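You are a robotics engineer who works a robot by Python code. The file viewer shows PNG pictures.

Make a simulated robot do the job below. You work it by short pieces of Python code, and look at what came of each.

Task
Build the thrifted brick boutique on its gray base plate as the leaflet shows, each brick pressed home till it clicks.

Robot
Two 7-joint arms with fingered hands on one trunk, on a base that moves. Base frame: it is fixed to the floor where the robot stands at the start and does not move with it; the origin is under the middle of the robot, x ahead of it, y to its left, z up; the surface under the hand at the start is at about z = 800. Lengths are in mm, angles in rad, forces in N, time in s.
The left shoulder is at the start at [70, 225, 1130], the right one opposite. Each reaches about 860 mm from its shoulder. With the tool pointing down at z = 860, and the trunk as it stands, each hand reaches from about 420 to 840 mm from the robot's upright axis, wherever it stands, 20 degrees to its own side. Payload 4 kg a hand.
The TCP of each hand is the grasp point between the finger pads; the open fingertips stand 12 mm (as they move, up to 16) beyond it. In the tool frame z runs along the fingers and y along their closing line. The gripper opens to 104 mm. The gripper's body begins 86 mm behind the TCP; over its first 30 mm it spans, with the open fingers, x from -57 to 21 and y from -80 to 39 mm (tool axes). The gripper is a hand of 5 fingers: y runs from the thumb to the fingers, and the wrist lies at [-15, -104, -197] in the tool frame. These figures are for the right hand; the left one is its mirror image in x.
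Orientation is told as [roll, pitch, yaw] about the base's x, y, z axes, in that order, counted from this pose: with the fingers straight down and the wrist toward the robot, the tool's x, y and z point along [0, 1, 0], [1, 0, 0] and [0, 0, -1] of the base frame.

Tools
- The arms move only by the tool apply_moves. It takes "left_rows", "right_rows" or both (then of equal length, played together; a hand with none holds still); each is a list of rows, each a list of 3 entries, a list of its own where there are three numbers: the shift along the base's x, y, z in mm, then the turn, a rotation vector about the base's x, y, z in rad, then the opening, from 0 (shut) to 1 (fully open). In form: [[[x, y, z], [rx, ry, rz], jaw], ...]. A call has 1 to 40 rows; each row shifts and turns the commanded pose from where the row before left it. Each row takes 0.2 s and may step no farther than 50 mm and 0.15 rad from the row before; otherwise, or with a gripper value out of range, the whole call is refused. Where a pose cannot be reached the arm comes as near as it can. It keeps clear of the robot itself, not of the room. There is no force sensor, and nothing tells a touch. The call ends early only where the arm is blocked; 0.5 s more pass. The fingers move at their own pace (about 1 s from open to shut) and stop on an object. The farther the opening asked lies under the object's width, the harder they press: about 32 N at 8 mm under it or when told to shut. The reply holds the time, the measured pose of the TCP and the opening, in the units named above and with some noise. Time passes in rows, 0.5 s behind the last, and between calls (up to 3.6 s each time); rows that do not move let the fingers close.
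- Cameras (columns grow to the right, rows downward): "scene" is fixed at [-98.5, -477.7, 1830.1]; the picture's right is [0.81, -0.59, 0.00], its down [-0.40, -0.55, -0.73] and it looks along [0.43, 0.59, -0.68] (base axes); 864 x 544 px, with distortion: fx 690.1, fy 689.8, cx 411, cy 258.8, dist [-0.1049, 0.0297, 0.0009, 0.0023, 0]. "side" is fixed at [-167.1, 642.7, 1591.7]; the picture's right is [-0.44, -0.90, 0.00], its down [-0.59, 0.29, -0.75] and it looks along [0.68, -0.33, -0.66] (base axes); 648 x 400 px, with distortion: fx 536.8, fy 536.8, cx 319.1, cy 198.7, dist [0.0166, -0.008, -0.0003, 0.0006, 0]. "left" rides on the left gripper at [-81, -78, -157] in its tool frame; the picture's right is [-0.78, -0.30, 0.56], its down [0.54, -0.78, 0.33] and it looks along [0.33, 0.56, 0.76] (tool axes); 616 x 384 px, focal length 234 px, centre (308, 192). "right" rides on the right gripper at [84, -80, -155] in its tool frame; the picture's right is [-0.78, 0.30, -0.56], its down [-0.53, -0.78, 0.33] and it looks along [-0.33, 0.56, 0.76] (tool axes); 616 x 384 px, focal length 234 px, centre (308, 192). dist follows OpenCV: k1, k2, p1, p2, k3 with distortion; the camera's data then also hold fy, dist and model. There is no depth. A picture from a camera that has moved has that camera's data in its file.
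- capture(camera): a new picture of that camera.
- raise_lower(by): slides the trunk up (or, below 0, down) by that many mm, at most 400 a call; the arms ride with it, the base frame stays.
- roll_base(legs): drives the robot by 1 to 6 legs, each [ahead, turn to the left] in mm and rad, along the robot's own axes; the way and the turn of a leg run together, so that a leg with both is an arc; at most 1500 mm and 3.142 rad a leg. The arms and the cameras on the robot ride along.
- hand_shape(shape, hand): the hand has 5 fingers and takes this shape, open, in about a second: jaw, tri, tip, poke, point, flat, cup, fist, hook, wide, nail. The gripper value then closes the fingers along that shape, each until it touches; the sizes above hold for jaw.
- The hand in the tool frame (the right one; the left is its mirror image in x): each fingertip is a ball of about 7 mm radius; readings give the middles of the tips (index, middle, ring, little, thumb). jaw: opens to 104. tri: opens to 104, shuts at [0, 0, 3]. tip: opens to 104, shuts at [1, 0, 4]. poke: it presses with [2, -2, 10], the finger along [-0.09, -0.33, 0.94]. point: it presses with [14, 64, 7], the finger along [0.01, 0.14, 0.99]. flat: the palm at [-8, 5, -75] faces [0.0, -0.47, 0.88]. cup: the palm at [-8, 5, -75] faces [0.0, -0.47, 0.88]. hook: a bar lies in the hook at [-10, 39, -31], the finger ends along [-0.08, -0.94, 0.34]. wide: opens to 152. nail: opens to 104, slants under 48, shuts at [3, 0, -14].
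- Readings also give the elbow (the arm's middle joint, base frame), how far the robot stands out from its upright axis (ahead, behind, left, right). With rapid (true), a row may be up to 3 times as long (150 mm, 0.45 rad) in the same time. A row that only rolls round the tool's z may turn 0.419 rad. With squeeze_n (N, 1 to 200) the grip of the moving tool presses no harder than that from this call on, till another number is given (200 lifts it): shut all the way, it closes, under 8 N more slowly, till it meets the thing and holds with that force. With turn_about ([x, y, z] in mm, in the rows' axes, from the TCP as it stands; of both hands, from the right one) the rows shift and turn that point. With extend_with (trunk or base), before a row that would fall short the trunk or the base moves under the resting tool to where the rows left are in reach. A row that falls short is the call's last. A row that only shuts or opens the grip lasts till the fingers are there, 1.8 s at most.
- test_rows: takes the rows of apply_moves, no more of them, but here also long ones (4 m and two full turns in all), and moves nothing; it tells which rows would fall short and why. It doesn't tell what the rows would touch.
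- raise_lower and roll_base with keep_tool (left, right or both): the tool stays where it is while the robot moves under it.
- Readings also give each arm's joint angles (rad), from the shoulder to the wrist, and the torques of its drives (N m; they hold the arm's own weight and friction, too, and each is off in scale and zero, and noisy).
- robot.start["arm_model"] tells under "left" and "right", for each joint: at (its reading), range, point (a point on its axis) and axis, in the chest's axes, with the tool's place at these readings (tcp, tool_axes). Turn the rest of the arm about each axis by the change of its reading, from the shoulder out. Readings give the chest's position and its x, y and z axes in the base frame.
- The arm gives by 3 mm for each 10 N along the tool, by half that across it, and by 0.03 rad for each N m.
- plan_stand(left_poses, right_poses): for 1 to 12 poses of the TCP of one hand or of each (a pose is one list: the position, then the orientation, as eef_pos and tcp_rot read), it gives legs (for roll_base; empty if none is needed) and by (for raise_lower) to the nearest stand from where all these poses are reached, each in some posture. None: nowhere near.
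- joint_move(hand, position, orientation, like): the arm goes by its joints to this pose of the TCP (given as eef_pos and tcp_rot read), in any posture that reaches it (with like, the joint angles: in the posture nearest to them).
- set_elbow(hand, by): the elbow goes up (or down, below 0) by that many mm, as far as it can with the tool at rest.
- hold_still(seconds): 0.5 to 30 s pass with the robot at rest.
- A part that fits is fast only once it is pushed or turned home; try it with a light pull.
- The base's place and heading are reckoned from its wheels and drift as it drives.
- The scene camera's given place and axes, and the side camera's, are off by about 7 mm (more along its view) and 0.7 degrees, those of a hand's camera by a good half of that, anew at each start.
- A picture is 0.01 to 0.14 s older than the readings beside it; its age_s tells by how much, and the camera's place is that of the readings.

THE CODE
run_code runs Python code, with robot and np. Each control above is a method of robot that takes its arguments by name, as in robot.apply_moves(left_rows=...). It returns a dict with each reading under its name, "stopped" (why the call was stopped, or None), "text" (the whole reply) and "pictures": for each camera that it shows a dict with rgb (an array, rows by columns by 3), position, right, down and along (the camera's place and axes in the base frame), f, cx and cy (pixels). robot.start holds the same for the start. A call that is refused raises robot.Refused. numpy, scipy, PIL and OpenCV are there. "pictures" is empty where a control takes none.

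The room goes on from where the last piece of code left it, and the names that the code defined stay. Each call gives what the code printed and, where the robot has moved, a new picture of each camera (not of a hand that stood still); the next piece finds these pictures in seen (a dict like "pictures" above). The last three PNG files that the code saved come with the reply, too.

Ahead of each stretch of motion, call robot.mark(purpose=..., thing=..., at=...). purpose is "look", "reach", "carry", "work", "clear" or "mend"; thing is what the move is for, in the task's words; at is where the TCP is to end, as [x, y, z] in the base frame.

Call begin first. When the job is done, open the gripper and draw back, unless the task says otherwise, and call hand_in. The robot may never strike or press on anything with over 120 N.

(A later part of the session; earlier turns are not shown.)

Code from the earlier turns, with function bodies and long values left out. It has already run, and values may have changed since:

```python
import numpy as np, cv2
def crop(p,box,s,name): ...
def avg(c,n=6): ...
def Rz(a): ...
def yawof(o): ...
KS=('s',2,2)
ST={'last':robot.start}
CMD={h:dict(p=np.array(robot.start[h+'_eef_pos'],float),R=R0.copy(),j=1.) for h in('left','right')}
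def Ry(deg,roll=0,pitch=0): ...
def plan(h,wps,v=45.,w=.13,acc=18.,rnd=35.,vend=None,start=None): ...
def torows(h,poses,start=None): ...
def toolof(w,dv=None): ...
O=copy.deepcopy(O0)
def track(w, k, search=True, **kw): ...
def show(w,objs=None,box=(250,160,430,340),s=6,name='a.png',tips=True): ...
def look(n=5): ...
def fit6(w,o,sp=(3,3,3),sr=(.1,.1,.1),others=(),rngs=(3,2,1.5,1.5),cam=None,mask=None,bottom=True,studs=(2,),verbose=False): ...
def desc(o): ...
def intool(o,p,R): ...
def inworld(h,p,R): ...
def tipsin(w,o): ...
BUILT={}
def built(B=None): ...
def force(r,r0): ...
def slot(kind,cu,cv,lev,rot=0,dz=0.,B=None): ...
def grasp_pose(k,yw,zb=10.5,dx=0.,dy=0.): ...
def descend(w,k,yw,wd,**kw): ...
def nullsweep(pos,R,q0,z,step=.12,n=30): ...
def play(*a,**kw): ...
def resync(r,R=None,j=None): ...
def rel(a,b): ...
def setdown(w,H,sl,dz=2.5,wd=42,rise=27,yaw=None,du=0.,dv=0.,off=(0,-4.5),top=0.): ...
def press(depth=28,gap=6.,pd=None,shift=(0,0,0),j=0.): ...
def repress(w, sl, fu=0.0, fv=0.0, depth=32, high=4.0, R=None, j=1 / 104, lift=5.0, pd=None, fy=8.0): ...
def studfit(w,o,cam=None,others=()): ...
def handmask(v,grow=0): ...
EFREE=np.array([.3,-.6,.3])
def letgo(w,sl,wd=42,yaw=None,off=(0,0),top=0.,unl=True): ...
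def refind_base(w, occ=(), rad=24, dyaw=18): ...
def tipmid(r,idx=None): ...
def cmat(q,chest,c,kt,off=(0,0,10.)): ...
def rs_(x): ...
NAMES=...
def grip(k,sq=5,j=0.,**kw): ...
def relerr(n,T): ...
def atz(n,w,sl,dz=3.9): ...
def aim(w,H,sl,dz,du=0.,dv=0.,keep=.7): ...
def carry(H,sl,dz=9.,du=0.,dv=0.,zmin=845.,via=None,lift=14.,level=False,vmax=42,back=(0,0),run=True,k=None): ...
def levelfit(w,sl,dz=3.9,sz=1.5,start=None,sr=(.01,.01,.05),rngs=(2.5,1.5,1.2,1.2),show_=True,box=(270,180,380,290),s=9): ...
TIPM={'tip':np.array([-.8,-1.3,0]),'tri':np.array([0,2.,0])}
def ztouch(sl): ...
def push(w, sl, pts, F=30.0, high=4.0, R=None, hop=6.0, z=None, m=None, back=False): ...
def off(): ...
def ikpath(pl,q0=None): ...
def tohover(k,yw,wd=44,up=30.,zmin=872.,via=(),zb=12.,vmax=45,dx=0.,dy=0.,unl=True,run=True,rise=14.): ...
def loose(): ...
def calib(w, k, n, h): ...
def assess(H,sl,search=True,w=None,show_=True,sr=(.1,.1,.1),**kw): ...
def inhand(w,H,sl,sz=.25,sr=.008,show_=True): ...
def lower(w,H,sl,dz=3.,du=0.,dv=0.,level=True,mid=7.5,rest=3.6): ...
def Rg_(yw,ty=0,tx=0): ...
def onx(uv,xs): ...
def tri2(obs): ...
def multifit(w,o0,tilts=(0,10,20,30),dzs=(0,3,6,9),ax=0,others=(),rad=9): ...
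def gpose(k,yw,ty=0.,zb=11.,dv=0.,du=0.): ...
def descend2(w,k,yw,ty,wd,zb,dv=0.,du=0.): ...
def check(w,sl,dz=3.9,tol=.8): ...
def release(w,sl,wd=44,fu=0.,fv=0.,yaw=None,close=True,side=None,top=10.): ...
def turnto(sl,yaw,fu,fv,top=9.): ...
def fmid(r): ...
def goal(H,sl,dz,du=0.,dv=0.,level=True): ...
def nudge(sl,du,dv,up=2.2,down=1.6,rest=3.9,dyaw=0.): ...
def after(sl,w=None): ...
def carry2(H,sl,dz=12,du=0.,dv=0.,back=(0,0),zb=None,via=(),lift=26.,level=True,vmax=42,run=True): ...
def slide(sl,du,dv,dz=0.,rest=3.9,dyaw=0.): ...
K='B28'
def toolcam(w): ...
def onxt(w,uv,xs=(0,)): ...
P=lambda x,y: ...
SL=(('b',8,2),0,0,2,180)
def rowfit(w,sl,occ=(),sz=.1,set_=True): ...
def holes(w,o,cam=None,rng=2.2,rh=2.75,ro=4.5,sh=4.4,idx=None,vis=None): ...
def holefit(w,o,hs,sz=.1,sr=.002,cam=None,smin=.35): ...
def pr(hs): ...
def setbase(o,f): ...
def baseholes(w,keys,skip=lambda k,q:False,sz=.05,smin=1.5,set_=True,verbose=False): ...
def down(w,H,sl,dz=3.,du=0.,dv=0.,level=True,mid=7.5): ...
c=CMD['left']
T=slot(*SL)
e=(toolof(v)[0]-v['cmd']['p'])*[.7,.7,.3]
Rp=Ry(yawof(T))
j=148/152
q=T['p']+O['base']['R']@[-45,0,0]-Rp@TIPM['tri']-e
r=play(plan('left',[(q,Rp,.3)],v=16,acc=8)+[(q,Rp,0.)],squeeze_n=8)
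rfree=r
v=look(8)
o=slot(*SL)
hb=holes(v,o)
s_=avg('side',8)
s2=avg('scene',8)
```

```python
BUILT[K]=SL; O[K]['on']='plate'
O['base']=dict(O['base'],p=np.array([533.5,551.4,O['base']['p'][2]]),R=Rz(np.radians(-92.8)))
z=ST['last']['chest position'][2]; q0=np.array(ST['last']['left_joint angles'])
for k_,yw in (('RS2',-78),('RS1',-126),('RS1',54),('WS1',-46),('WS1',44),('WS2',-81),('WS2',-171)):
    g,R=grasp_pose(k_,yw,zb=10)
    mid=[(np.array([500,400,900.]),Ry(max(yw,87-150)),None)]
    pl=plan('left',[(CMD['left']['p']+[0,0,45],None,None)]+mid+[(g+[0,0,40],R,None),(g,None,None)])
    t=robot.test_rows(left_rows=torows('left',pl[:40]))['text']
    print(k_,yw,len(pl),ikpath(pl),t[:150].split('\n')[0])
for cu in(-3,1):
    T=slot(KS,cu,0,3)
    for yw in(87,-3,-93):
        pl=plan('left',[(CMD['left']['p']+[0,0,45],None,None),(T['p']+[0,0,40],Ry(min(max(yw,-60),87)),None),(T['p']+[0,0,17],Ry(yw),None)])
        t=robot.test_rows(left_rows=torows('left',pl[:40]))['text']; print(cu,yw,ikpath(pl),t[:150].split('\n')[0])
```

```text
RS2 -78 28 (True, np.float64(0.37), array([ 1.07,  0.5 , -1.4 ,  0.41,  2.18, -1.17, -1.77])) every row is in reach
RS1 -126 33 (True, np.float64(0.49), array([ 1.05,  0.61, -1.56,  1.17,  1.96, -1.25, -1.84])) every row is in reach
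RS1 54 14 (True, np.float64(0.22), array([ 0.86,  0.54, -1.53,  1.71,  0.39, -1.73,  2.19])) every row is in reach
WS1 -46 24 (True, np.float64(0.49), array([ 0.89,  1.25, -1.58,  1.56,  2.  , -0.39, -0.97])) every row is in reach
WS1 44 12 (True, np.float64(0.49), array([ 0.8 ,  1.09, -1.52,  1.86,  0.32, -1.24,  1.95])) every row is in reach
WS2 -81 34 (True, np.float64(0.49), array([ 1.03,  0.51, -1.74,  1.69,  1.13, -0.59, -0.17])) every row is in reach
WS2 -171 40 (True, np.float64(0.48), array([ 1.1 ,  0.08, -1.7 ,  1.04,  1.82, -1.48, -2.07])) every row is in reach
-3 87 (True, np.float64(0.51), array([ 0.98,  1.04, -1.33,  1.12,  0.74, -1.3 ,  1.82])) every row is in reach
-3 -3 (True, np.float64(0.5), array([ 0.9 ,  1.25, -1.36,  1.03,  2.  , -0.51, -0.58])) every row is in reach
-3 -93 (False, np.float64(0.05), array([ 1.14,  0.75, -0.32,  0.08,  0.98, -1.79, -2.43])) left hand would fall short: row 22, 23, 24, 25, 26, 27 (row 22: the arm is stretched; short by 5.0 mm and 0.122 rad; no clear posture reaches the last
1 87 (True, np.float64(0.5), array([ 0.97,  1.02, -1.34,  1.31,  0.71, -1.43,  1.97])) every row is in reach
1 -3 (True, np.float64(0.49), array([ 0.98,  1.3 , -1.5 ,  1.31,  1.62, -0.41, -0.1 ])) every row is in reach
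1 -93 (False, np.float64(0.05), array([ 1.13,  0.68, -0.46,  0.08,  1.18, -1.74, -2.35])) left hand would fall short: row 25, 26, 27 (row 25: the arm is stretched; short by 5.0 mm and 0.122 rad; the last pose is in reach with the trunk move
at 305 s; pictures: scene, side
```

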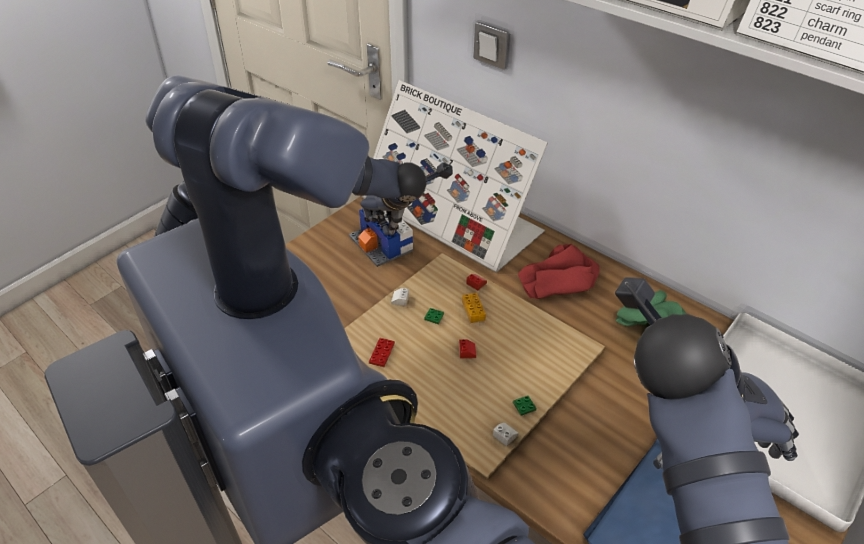

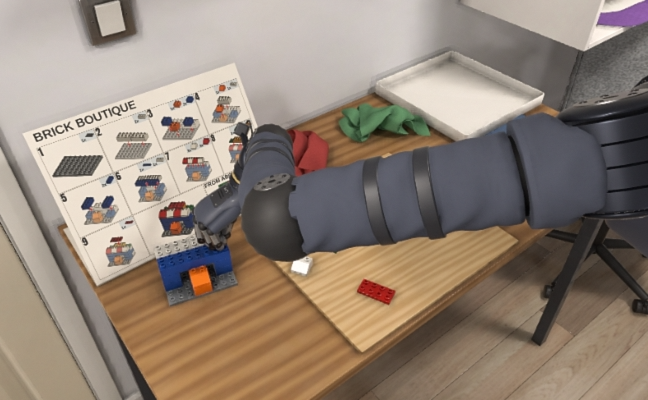

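```python
K='RS2'; YW=yawof(O[K])-180
r=tohover(K,YW,wd=44,zb=9.5,up=30,zmin=902,dx=-2.5,via=[(np.array([552,420,898.]),Ry(10),None)])
v=look(); track(v,K); print(desc(O[K])); show(v,loose(),box=(240,160,420,330)); print(tipsin(v,O[K]))
```

```text
rows 30 clear {} (True, np.float64(0.46), array([ 1.09,  0.62, -1.38,  0.63,  2.11, -1.15, -1.64]))
every row is in reach
t 311.5 stop None | pos [615.4 310.7 853.5] err [ 0.24 -1.17 -0.05] fk err [-0.39 -1.5   1.14] rot err [-0.003  0.005  0.003] w 41.0 chest [-0.9, 0.5, 1290.3]
   q [1.075, 0.614, -1.321, 0.639, 2.059, -1.168, -1.613] tips [[-9.0, 29.5, 3.7], [8.4, 29.4, 3.2], [25.0, -7.1, -54.4], [37.2, -8.4, -62.1], [1.5, -30.3, 2.9]]
n 808 mad 0.21
RS2 moved [ 0.21 -0.09] -0.7 now [618.11 311.7  810.35] 101.18 dv [-0.231 -0.725  0.031 -0.002  0.002 -0.002]
  mads {'Y': 0.17, 'G1': 0.24, 'G2': 0.15, 'RS1': 0.16, 'WS1': 0.51, 'RS2': 0.21}
p [618.11 311.7  810.35] yaw 101.18 tilt [0. 0.]
[[-31.4, 12.5, 40.0], [-31.1, -4.9, 40.4], [28.5, 2.8, 40.6]]
at 311 s; pictures: scene, right, left, side, a.png
```

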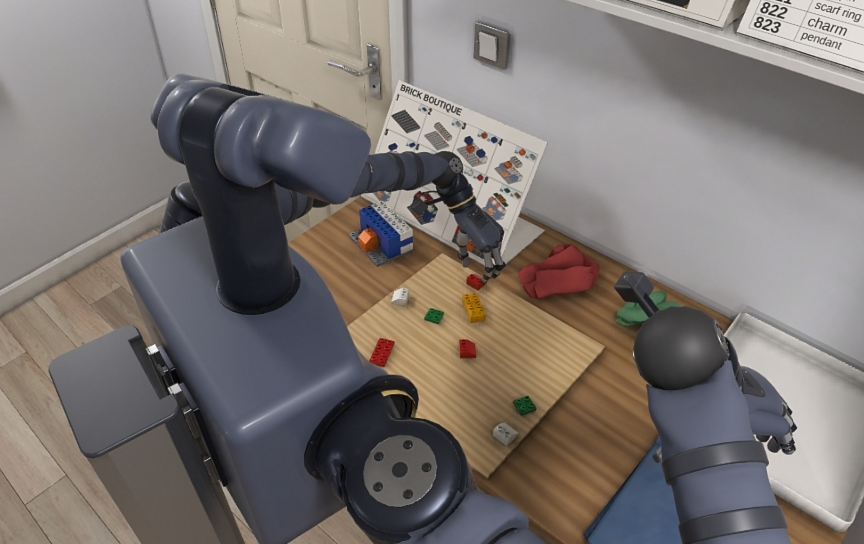

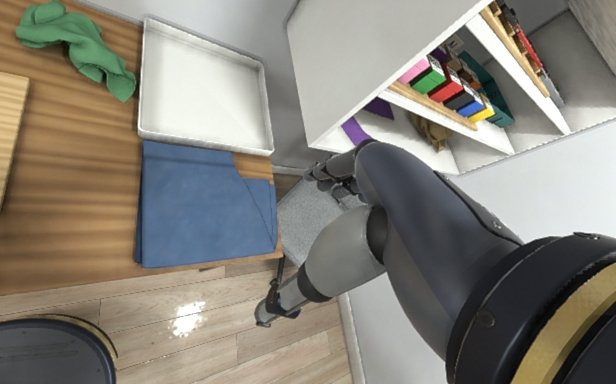

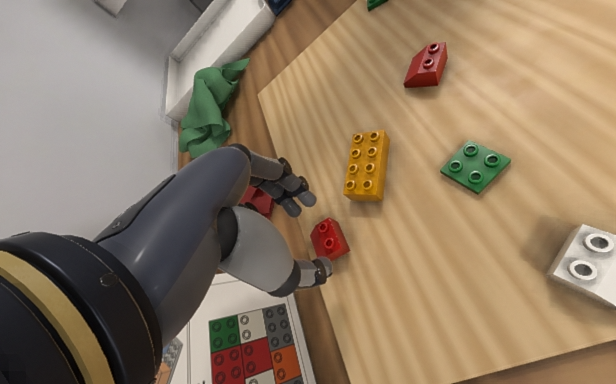

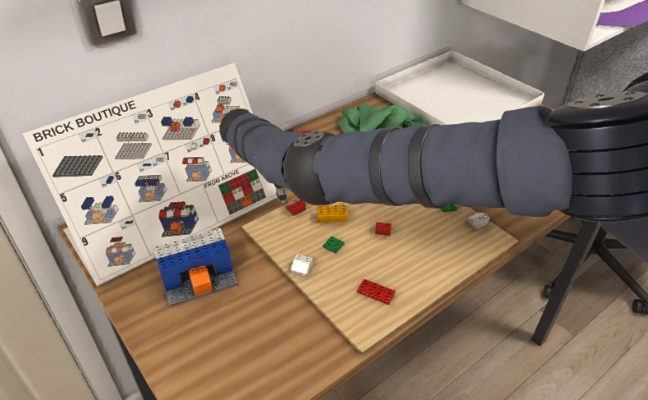

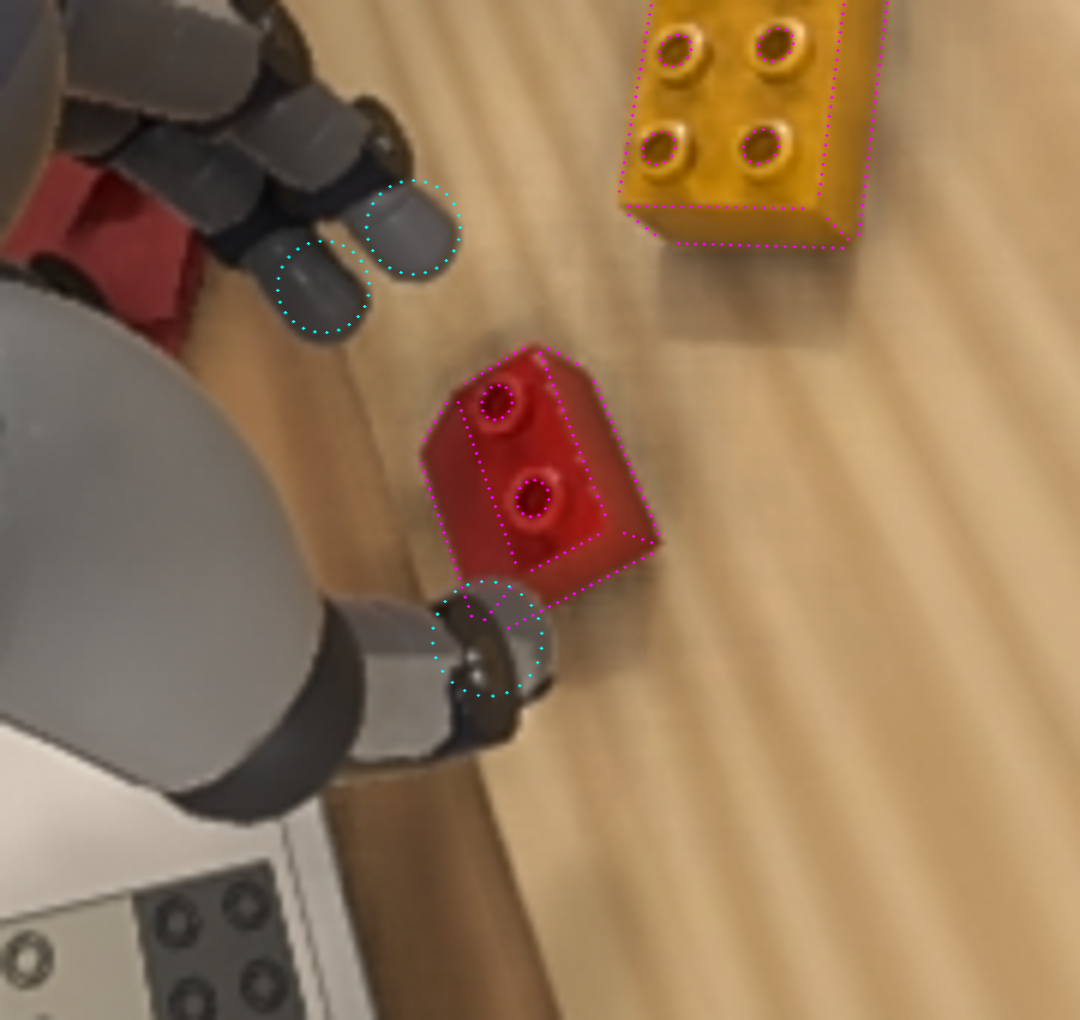

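```python
YW=yawof(O[K])-180
r=descend(v,K,YW,44,zb=9.3,dx=-1.8)
v=look(); track(v,K); tp=tipsin(v,O[K]); print(tp)
assert 7.8<tp[1][2]<11 and tp[0][1]<13
v,n,H=grip(K); HT=calib(v,K,n,H); print(tipsin(v,O[K]))
```

```text
clear {}
t 312.6 stop None | pos [616.6 311.  823.2] err [-0.05 -1.95 -0.23] fk err [-0.72 -2.76  0.08] rot err [-0.001  0.007  0.008] w 41.0 chest [-0.8, 0.4, 1290.3]
   q [1.051, 0.497, -1.29, 0.41, 2.068, -1.201, -1.752] tips [[-9.0, 29.5, 3.7], [8.4, 29.4, 3.2], [25.0, -7.1, -54.4], [37.2, -8.4, -62.1], [1.5, -30.3, 2.9]]
n 806 mad 0.196
RS2 moved [-0.15  0.18] 1.17 now [617.97 311.88 810.35] 102.35 dv [-0.23  -0.353 -0.134 -0.002  0.002 -0.002]
  mads {'Y': 0.15, 'G1': 0.22, 'RS1': 0.13, 'WS1': 0.45, 'RS2': 0.24}
[[-30.7, 12.2, 9.2], [-30.8, -5.2, 9.6], [29.0, 0.7, 9.7]]
t 313.7 stop None | pos [616.7 311.4 823.4] err [ 0.05 -1.55 -0.03] fk err [-0.96 -1.65  0.16] rot err [-0.001  0.005  0.007] w 26.4 chest [-0.8, 0.5, 1290.3]
   q [1.051, 0.499, -1.29, 0.412, 2.066, -1.201, -1.751] tips [[-8.7, 21.0, 4.1], [9.2, 20.6, 4.4], [24.6, -7.3, -57.3], [35.5, -8.0, -63.6], [1.3, -21.7, 2.9]]
held p [618.28 312.73 809.83] yaw 103.54 tilt [1.41 0.46] sd [0.55 0.44 0.89 0.43 0.83 0.64] mad 0.17 n 90
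   in tool [ 3.11 -1.53 13.37] tips in brick [[-22.1, 12.8, 8.9], [-22.4, -5.1, 8.9], [20.2, 1.2, 10.6]]
n 761 mad 0.2
RS2 moved [-0.06 -0.06] 0.06 now [618.23 312.67 810.35] 103.6 dv [-0.124 -0.671 -0.028 -0.002  0.002 -0.002]
  mads {'Y': 0.16, 'G1': 0.24, 'RS1': 0.13, 'WS1': 0.46, 'RS2': 0.19}
in tool [ 3.   -1.81 12.96] bias [-0.2  -0.36 -0.6 ]
[[-22.3, 12.5, 9.0], [-22.6, -5.4, 8.6], [20.0, 0.9, 10.0]]
at 314 s; pictures: scene, left, side, a.png
```

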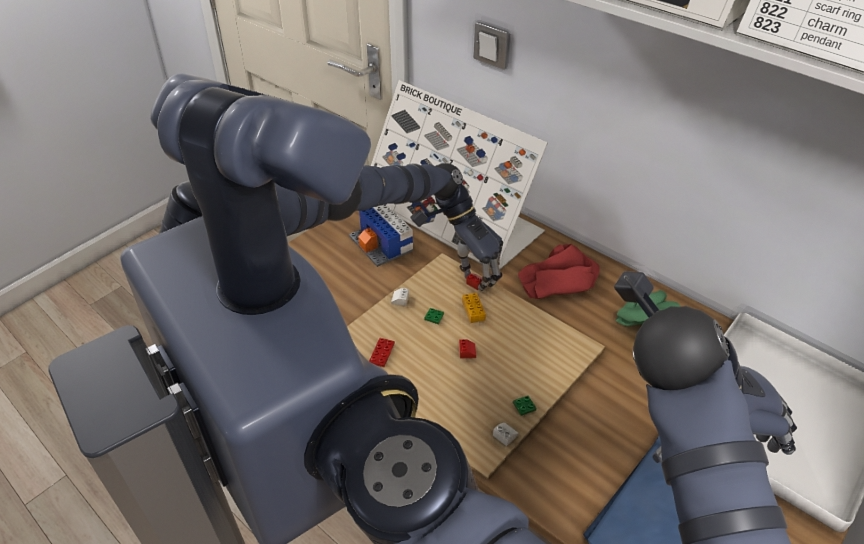

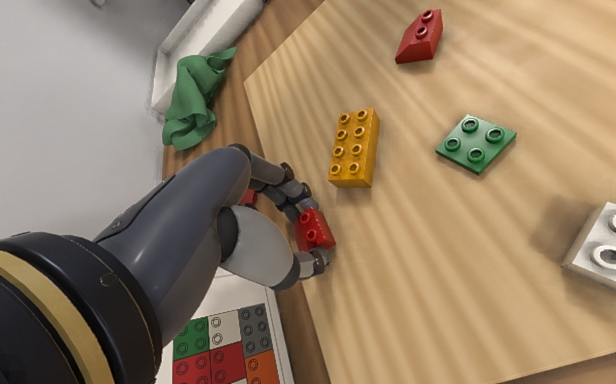

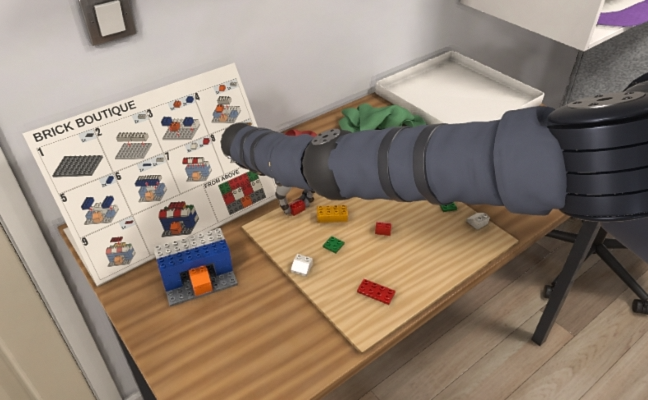

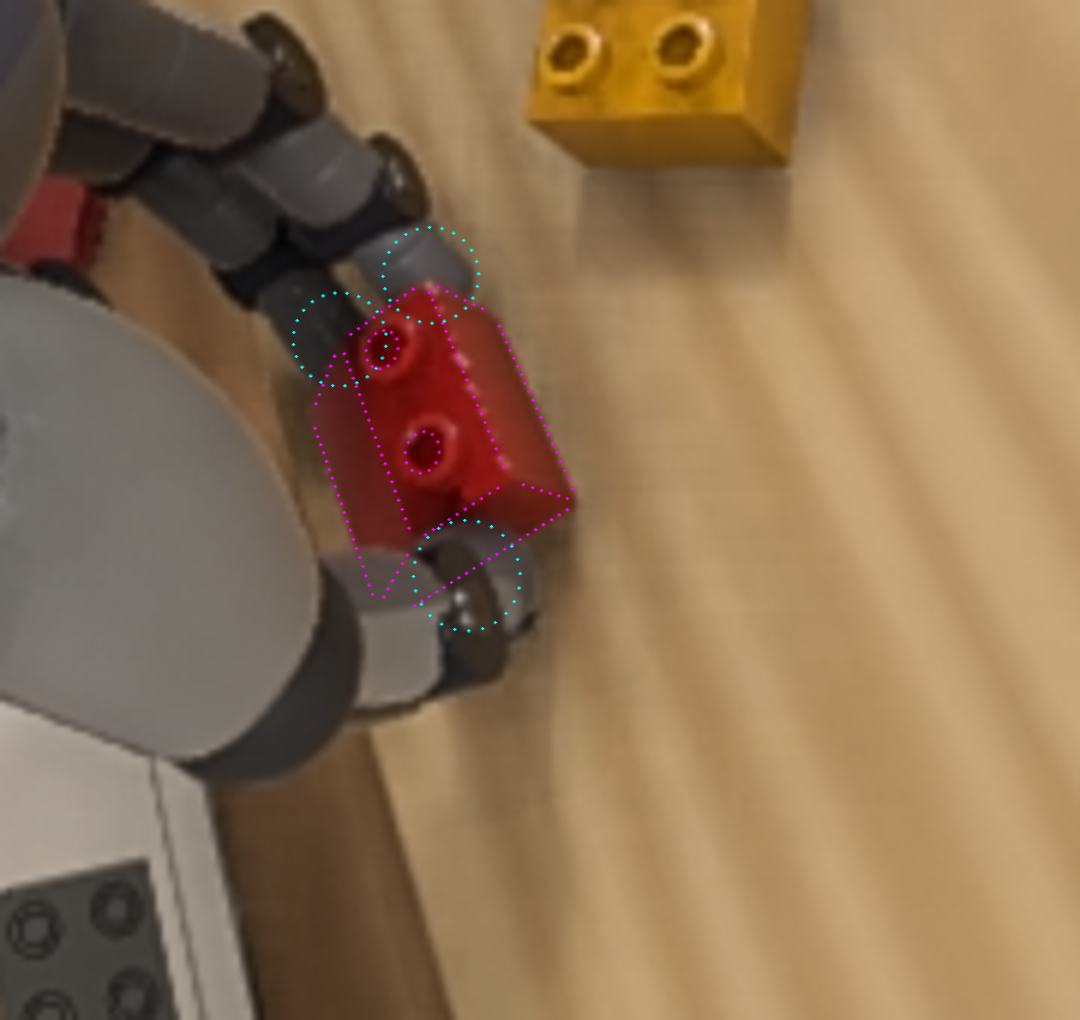

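```python
SL=(KS,-3,0,3,0)
g,Rg=goal(HT,SL,12); c=CMD['left']
via=[(np.r_[c['p'][:2]+[-14,12],c['p'][2]+44],Ry(-66),None),(np.array([555,420,903.]),Ry(10),None),(np.array([534,570,905.]),Rg,None)]
r=carry2(HT,SL,dz=12,zb=889,via=via); rfree=r
v=look(8); refind_base(v,rad=4.5,dyaw=3); baseholes(v,['W4','W5'],verbose=True)
p,R=toolof(v); oh=inworld(HT,p,R); n=fit6(v,oh,sp=(1.5,1.5,.25),sr=(.008,.008,.03),others=built(),rngs=(2,1.5,1.2)); H=intool(n,p,R); print(desc(n),H['p'].round(2),HT['p'].round(2)); relerr(n,slot(*SL)); pr(holes(v,n))
f=fit6(v,oh,sp=(3,3,2),others=built()); print('free',desc(f))
show(v,[n,O['base']]+built(),box=(250,180,430,360),s=6)
```

```text
29 (True, np.float64(0.42), array([ 1.03,  1.06, -1.39,  1.14,  0.77, -1.27,  1.8 ])) yaw [ 0.   0.  85.1] every row is in reach
t 319.9 stop None | pos [538.7 600.  889.5] err [ 0.01 -1.49 -0.54] fk err [ 0.95 -1.04 -0.31] rot err [-0.001 -0.001  0.004] w 27.6 chest [1.2, 0.7, 1291.8]
   q [1.066, 1.056, -1.449, 1.141, 0.794, -1.264, 1.82] tips [[-8.7, 21.0, 4.1], [8.7, 19.8, 3.6], [25.5, -4.6, -64.5], [35.9, -5.7, -69.0], [1.3, -21.7, 2.9]]
base -> [533.5   551.4   800.676] -92.8
  shift [-0.71 -0.08  0.  ] rms 0.083 16
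base [533.45 552.11 800.68] -92.75
[((1, 3), [-0.0, -0.1], np.float64(3.68)), ((1, 5), [-0.0, -0.0], np.float64(4.28)), ((3, 3), [0.1, -0.0], np.float64(4.66)), ((3, 5), [-0.0, -0.1], np.float64(4.2)), ((5, 3), [-0.0, -0.0], np.float64(4.94)), ((5, 5), [-0.0, 0.1], np.float64(4.86)), ((7, 3), [-0.0, -0.0], np.float64(5.61)), ((7, 5), [-0.0, -0.0], np.float64(5.37)), ((-7, 3), [-0.2, 0.1], np.float64(2.69)), ((-7, 5), [-0.1, -0.1], np.float64(3.56)), ((-5, 3), [-0.0, 0.1], np.float64(2.16)), ((-5, 5), [-0.0, -0.0], np.float64(3.16)), ((-3, 3), [-0.1, -0.0], np.float64(2.49)), ((-3, 5), [-0.0, -0.0], np.float64(3.23)), ((-1, 3), [0.1, -0.0], np.float64(2.75)), ((-1, 5), [0.1, -0.1], np.float64(4.0))]
  shift [-0.01 -0.    0.  ] rms 0.088 16
base [533.45 552.12 800.68] -92.76
p [536.08 598.39 876.5 ] yaw -92.62 tilt [-0.1  -0.45] sd [0.27 0.16 0.24 0.29 0.39 0.49] mad 0.21 n 93 [ 2.95 -1.93 12.95] [ 3.   -1.81 12.96]
   off slot, plate axes (u,v,z) [ 1.66  0.4  11.12] turn [-0.1  -0.45  0.14]
[((-1, 1), [-0.9, -0.4], np.float64(3.83)), ((1, 1), [-0.8, -1.2], np.float64(3.08))]
free p [536.53 597.31 877.37] yaw -92.02 tilt [ 0.21 -1.84] sd [0.52 0.39 0.77 0.37 0.71 0.55] mad 0.16 n 92
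at 320 s; pictures: scene, left, side, a.png
```

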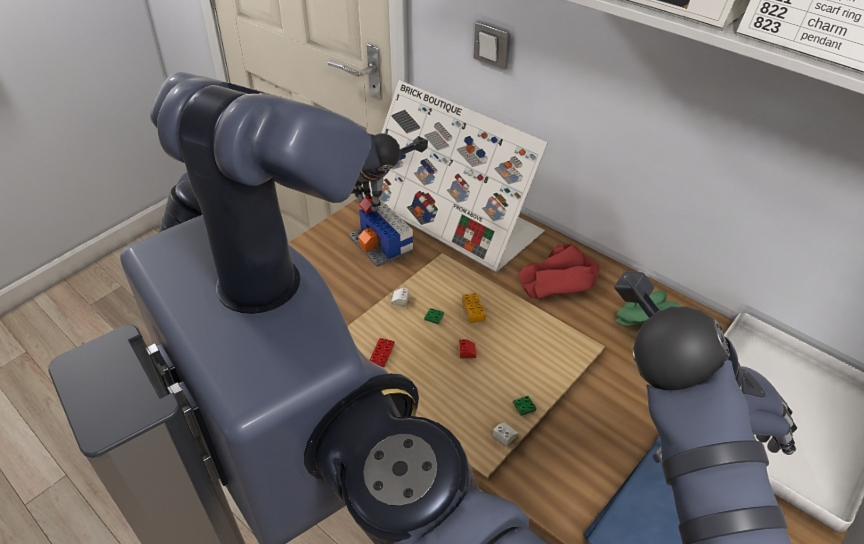

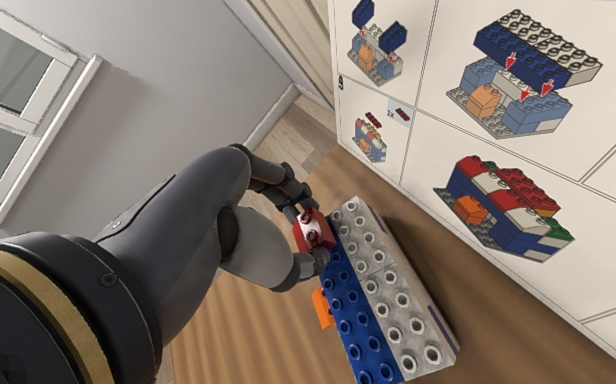

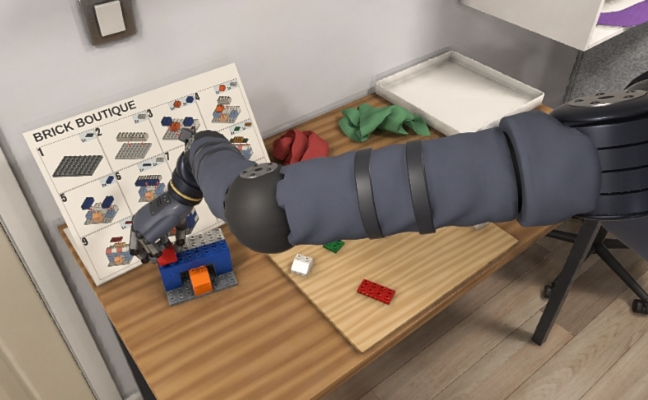

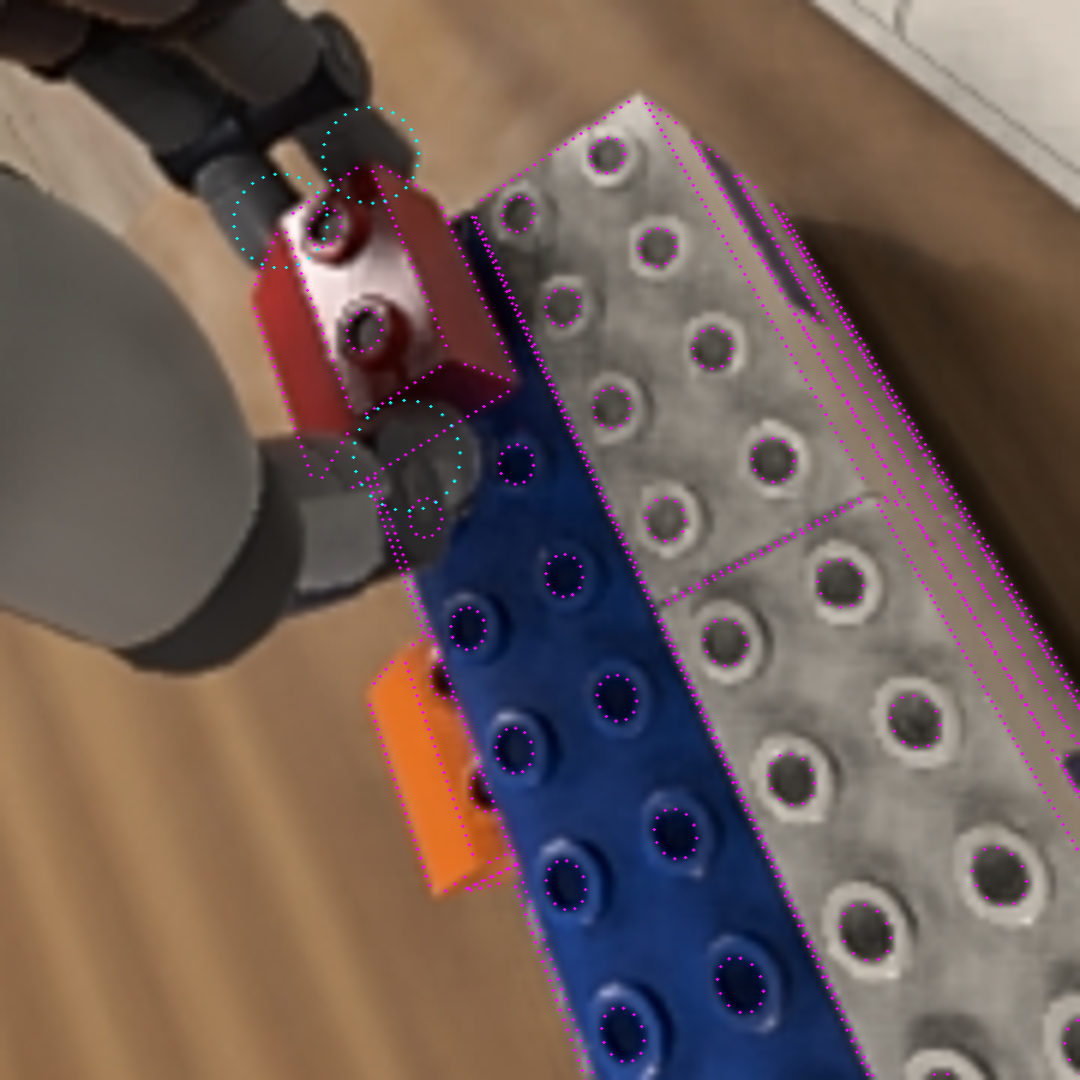

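```python
H=dict(H,p=(H['p']+HT['p'])/2)
r=down(v,H,SL,dz=2.8,mid=7.5)
v=look(8); baseholes(v,['W4','W5'])
p,R=toolof(v); print('by hand:'); relerr(inworld(H,p,R),slot(*SL))
n=levelfit(v,SL,3.9,sz=.3); pr(holes(v,slot(*SL,dz=3.9))); print(intool(n,p,R)['p'].round(2))
```

```text
t 320.9 stop None | pos [538.3 601.8 883.3] err [-0.09 -1.29  1.58] fk err [-0.09 -0.36  0.25] rot err [ 0.001 -0.003  0.007] w 26.0 chest [0.8, 0.6, 1291.9]
   q [1.052, 1.047, -1.449, 1.119, 0.792, -1.244, 1.819] tips [[-8.7, 21.0, 4.1], [8.7, 19.8, 3.6], [25.5, -4.6, -64.5], [35.9, -5.7, -69.0], [0.9, -21.9, 2.9]]
force [0.2 0.1 1. ]
  shift [ 0.45  0.03 -0.01] rms 0.094 16
base [533.46 551.67 800.68] -92.85
  shift [ 0.03 -0.   -0.  ] rms 0.083 16
base [533.45 551.64 800.68] -92.83
by hand:
   off slot, plate axes (u,v,z) [-1.13 -0.45  4.15] turn [-0.07 -0.4   0.18]
level fit p [535.02 600.73 869.29] yaw -94.27 tilt [ 0.78 -0.29] sd [0.31 0.18 0.28 0.31 0.47 0.53] mad 0.15 n 89
   off slot, plate axes (u,v,z) [-1.11 -0.85  3.92] turn [ 0.78 -0.3  -1.43]
   if it rests at 3.9 : [-1.12 -0.86  3.9 ]
[((-1, 1), [-1.7, -1.3], np.float64(3.2)), ((1, 1), [-1.3, -1.7], np.float64(3.43))]
[ 3.38 -1.9  13.18]
at 321 s; pictures: scene, left, side, a.png
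```

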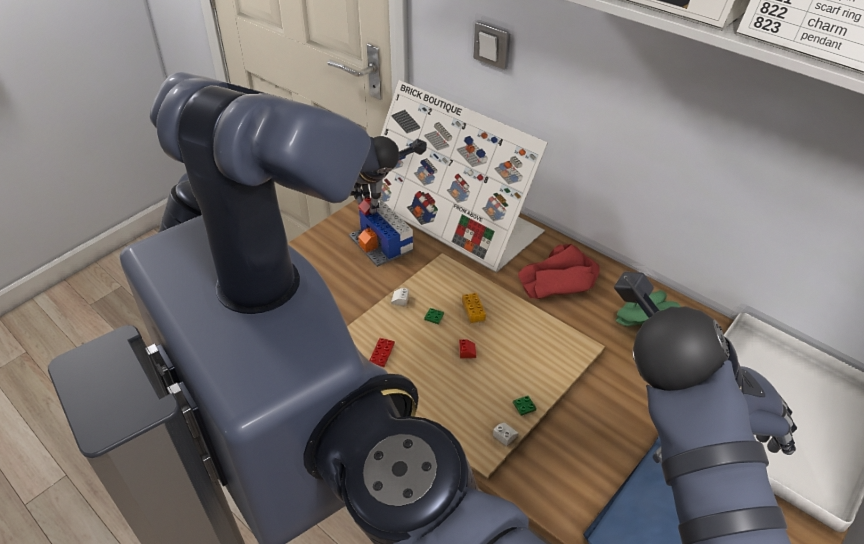

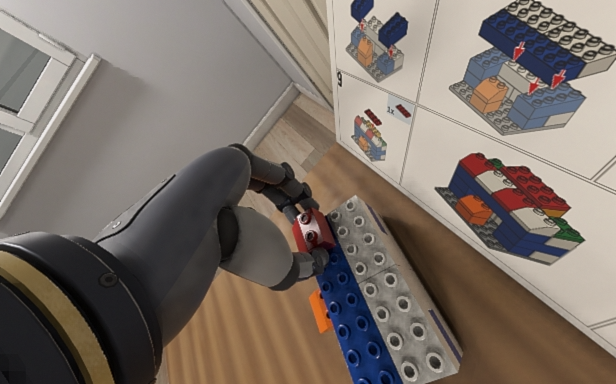

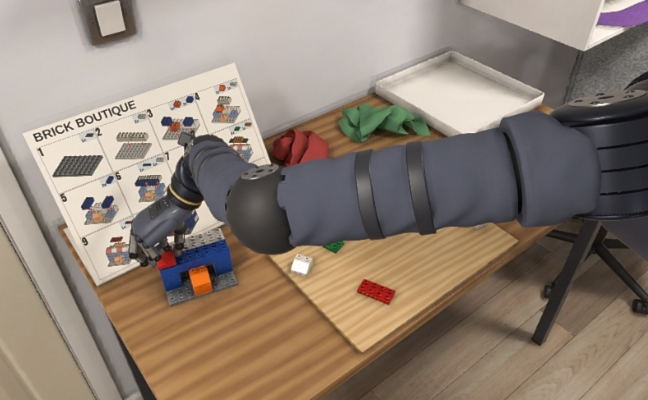

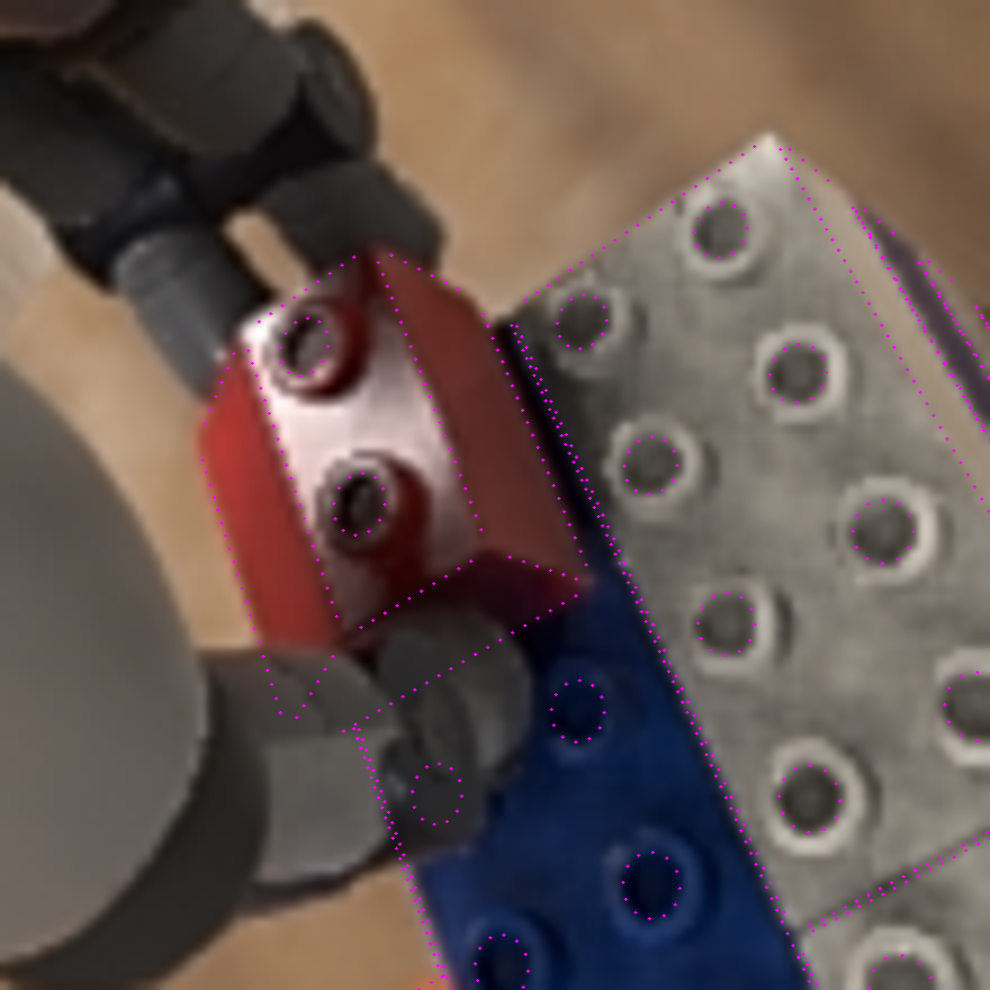

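```python
def nudge2(sl,du,dv,up=2.2,dn=2.2,dyaw=0.):
    c=CMD['left']; B=O['base']['R']; q=c['p']+B@[du,dv,up]; R=Rz(np.radians(dyaw))@c['R']
    r=play([(c['p']+[0,0,up],c['R'],c['j']),(q,R,c['j']),(q-[0,0,dn],R,c['j'])]); print('force',force(r,rfree).round(1)); return r
def gauge(sl,H,keys=('W4','W5'),skip=lambda k,q:False,dz=3.9,**kw):
    w=look(8); baseholes(w,keys,skip=skip); p,R=toolof(w)
    if H is not None: print('by hand:'); relerr(inworld(H,p,R),slot(*sl))
    n=levelfit(w,sl,dz,sz=.3,**kw); pr(holes(w,slot(*sl,dz=dz))); print(intool(n,p,R)['p'].round(2)); return w,n
nudge2(SL,.9,.55,dn=2.6,dyaw=.3)
v,n=gauge(SL,H)
```

```text
t 321.8 stop None | pos [539.6 601.  881.8] err [ 0.7  -1.17  0.48] fk err [ 0.46 -0.59  0.44] rot err [ 0.001 -0.003  0.002] w 26.8 chest [0.9, 0.7, 1291.9]
   q [1.051, 1.044, -1.447, 1.119, 0.789, -1.246, 1.822] tips [[-8.7, 21.0, 4.1], [8.7, 19.8, 3.6], [25.5, -4.6, -64.5], [35.9, -5.7, -69.0], [0.0, -21.4, 2.5]]
force [ 0.1 -0.   1.7]
  shift [-0.19  0.57  0.04] rms 0.122 15
base [534.03 551.8  800.68] -92.87
  shift [0.   0.02 0.04] rms 0.122 15
base [534.05 551.8  800.68] -92.87
by hand:
   off slot, plate axes (u,v,z) [-0.17  0.12  3.96] turn [-0.05 -0.35  0.22]
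level fit p [536.49 600.07 869.27] yaw -93.34 tilt [ 0.68 -0.34] sd [0.34 0.17 0.28 0.32 0.49 0.56] mad 0.15 n 87
   off slot, plate axes (u,v,z) [-0.34  0.02  3.89] turn [ 0.68 -0.34 -0.47]
   if it rests at 3.9 : [-0.33  0.03  3.9 ]
[((-1, 1), [-1.1, -1.5], np.float64(2.64)), ((1, 1), [-1.1, -1.2], np.float64(3.38))]
[ 3.08 -1.71 13.02]
at 322 s; pictures: scene, side, a.png
```

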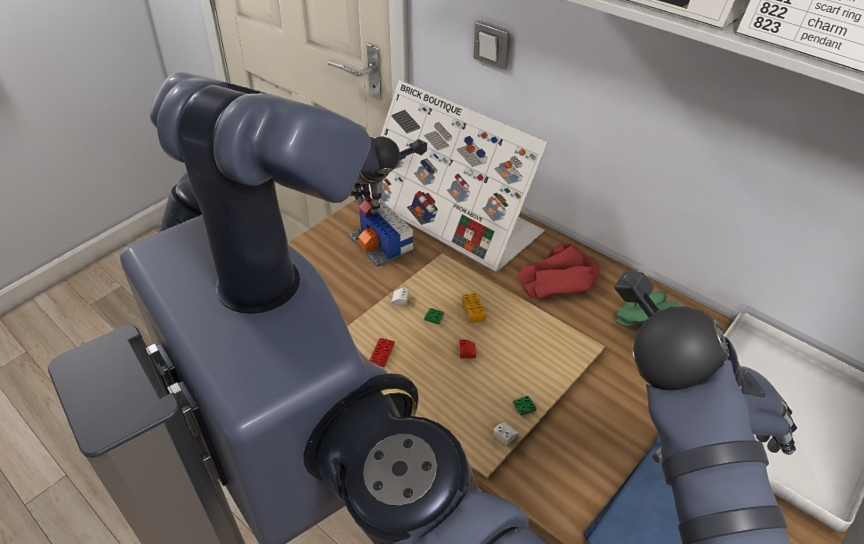

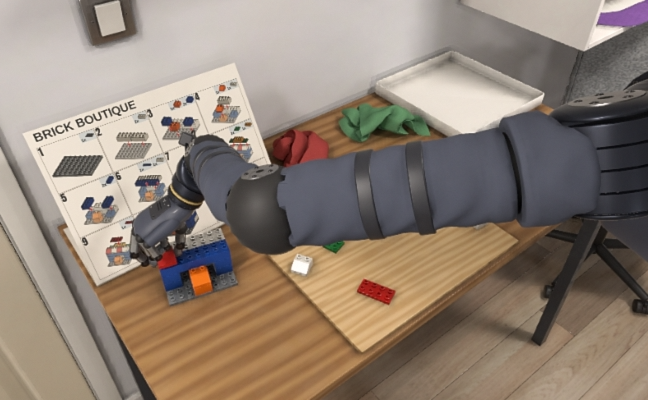

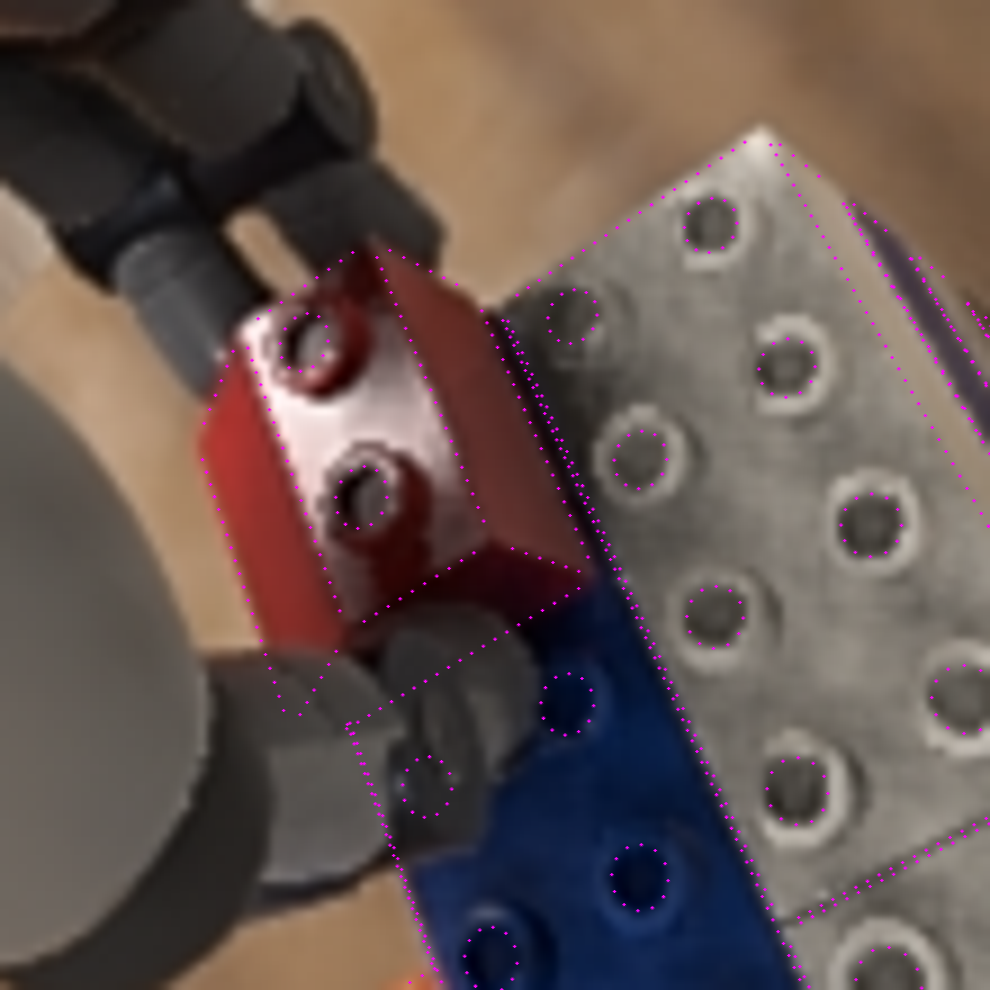

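```python
def release2(w,sl,wd,fu,fv,yaw,top=10.,side=(0,0,0),mx=104.):
    c=CMD['left']; g,Rg=c['p'],c['R']; T=slot(*sl); Rp=Ry(yaw); j=wd/mx
    q=T['p']+O['base']['R']@[fu,fv,0]-Rp@TIPM[ST['last']['left_shape']]-EFREE*[1,2,0]; q[2]=ztouch(sl)+top
    g2=g+np.array(side)
    ps=[(g,Rg,j)]+plan('left',[(g2+[0,0,4],None,j),(np.r_[g2[:2],q[2]-1],None,j),(q,Rp,0.)],v=16,acc=8,w=.148,rnd=2,start=dict(p=g,R=Rg,j=j))+[(q,Rp,0.)]
    t=robot.test_rows(left_rows=torows('left',ps))['text']; print(len(ps),t[:60]); assert 'every row' in t
    robot.mark(purpose='work',thing=NAMES[K],at=[float(q[0]),float(q[1]),float(ztouch(sl))])
    return play(ps,squeeze_n=8)
r=release2(v,SL,44,0,4.5,yawof(O['base'])+90); rfree=r
v=look(8); baseholes(v,['W4','W5','B28'],smin=2.2,verbose=True)
n=levelfit(v,SL,3.9,sz=.3,box=(260,170,400,310),s=7)
```

```text
16 every row is in reach
left fingertips at the last pose, as n
t 326.3 stop None | pos [537.8 597.8 909. ] err [-0.23 -2.64  0.21] fk err [-0.38 -1.25  1.06] rot err [-0.    -0.002  0.003] w 0.0 chest [-0.1, 0.5, 1293.9]
   q [0.969, 1.292, -1.391, 1.094, 1.936, -0.532, -0.496] tips [[-9.7, 2.8, 3.8], [8.9, 4.2, 2.9], [25.8, -6.5, -59.2], [36.7, -7.2, -64.9], [-0.1, -4.5, 2.0]]
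  shift [-0.16 -1.33  0.03] rms 0.182 18
base [532.73 552.02 800.68] -92.84
[((1, 3), [-0.0, 0.1], np.float64(3.7)), ((1, 5), [-0.1, 0.1], np.float64(3.05)), ((3, 3), [-0.1, 0.1], np.float64(3.77)), ((3, 5), [0.1, 0.1], np.float64(3.74)), ((5, 3), [0.2, 0.1], np.float64(4.11)), ((5, 5), [-0.0, 0.3], np.float64(4.01)), ((7, 3), [0.1, 0.2], np.float64(4.27)), ((7, 5), [0.1, 0.1], np.float64(3.58)), ((-7, 3), [-1.9, -1.1], np.float64(0.26)), ((-7, 5), [-0.9, 2.0], np.float64(0.74)), ((-5, 3), [-1.1, -0.2], np.float64(2.08)), ((-5, 5), [-0.3, 0.2], np.float64(2.33)), ((-3, 3), [-0.2, -0.1], np.float64(2.65)), ((-3, 5), [-0.1, 0.2], np.float64(2.19)), ((-1, 3), [-0.2, -0.1], np.float64(3.33)), ((-1, 5), [-0.1, 0.2], np.float64(2.92)), ((7, 1), [-0.2, 0.1], np.float64(3.14)), ((7, -1), [-0.3, 0.3], np.float64(2.75)), ((5, 1), [-0.1, 0.2], np.float64(2.42)), ((5, -1), [-0.0, 0.2], np.float64(2.72)), ((3, 1), [-0.0, 0.1], np.float64(2.39)), ((3, -1), [0.1, 0.1], np.float64(2.04)), ((1, 1), [0.1, -0.0], np.float64(2.02)), ((1, -1), [0.2, 0.1], np.float64(2.15)), ((-1, 1), [0.3, -0.0], np.float64(1.83)), ((-1, -1), [0.3, 0.2], np.float64(2.21)), ((-3, 1), [0.2, -0.0], np.float64(2.05)), ((-3, -1), [0.1, 0.3], np.float64(1.7)), ((-5, 1), [-2.1, 0.6], np.float64(0.3)), ((-5, -1), [1.2, -1.8], np.float64(0.06)), ((-7, 1), [2.1, 0.6], np.float64(0.25)), ((-7, -1), [-1.5, -1.6], np.float64(0.0))]
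  shift [0.01 0.01 0.03] rms 0.181 18
base [532.73 552.01 800.68] -92.85
level fit p [535.28 600.34 869.37] yaw -92.44 tilt [-0.44 -0.25] sd [0.19 0.17 0.29 0.51 0.44 0.45] mad 0.17 n 97
   off slot, plate axes (u,v,z) [-0.39  0.15  4.  ] turn [-0.44 -0.25  0.41]
   if it rests at 3.9 : [-0.44  0.19  3.9 ]
at 326 s; pictures: scene, left, side, a.png
```

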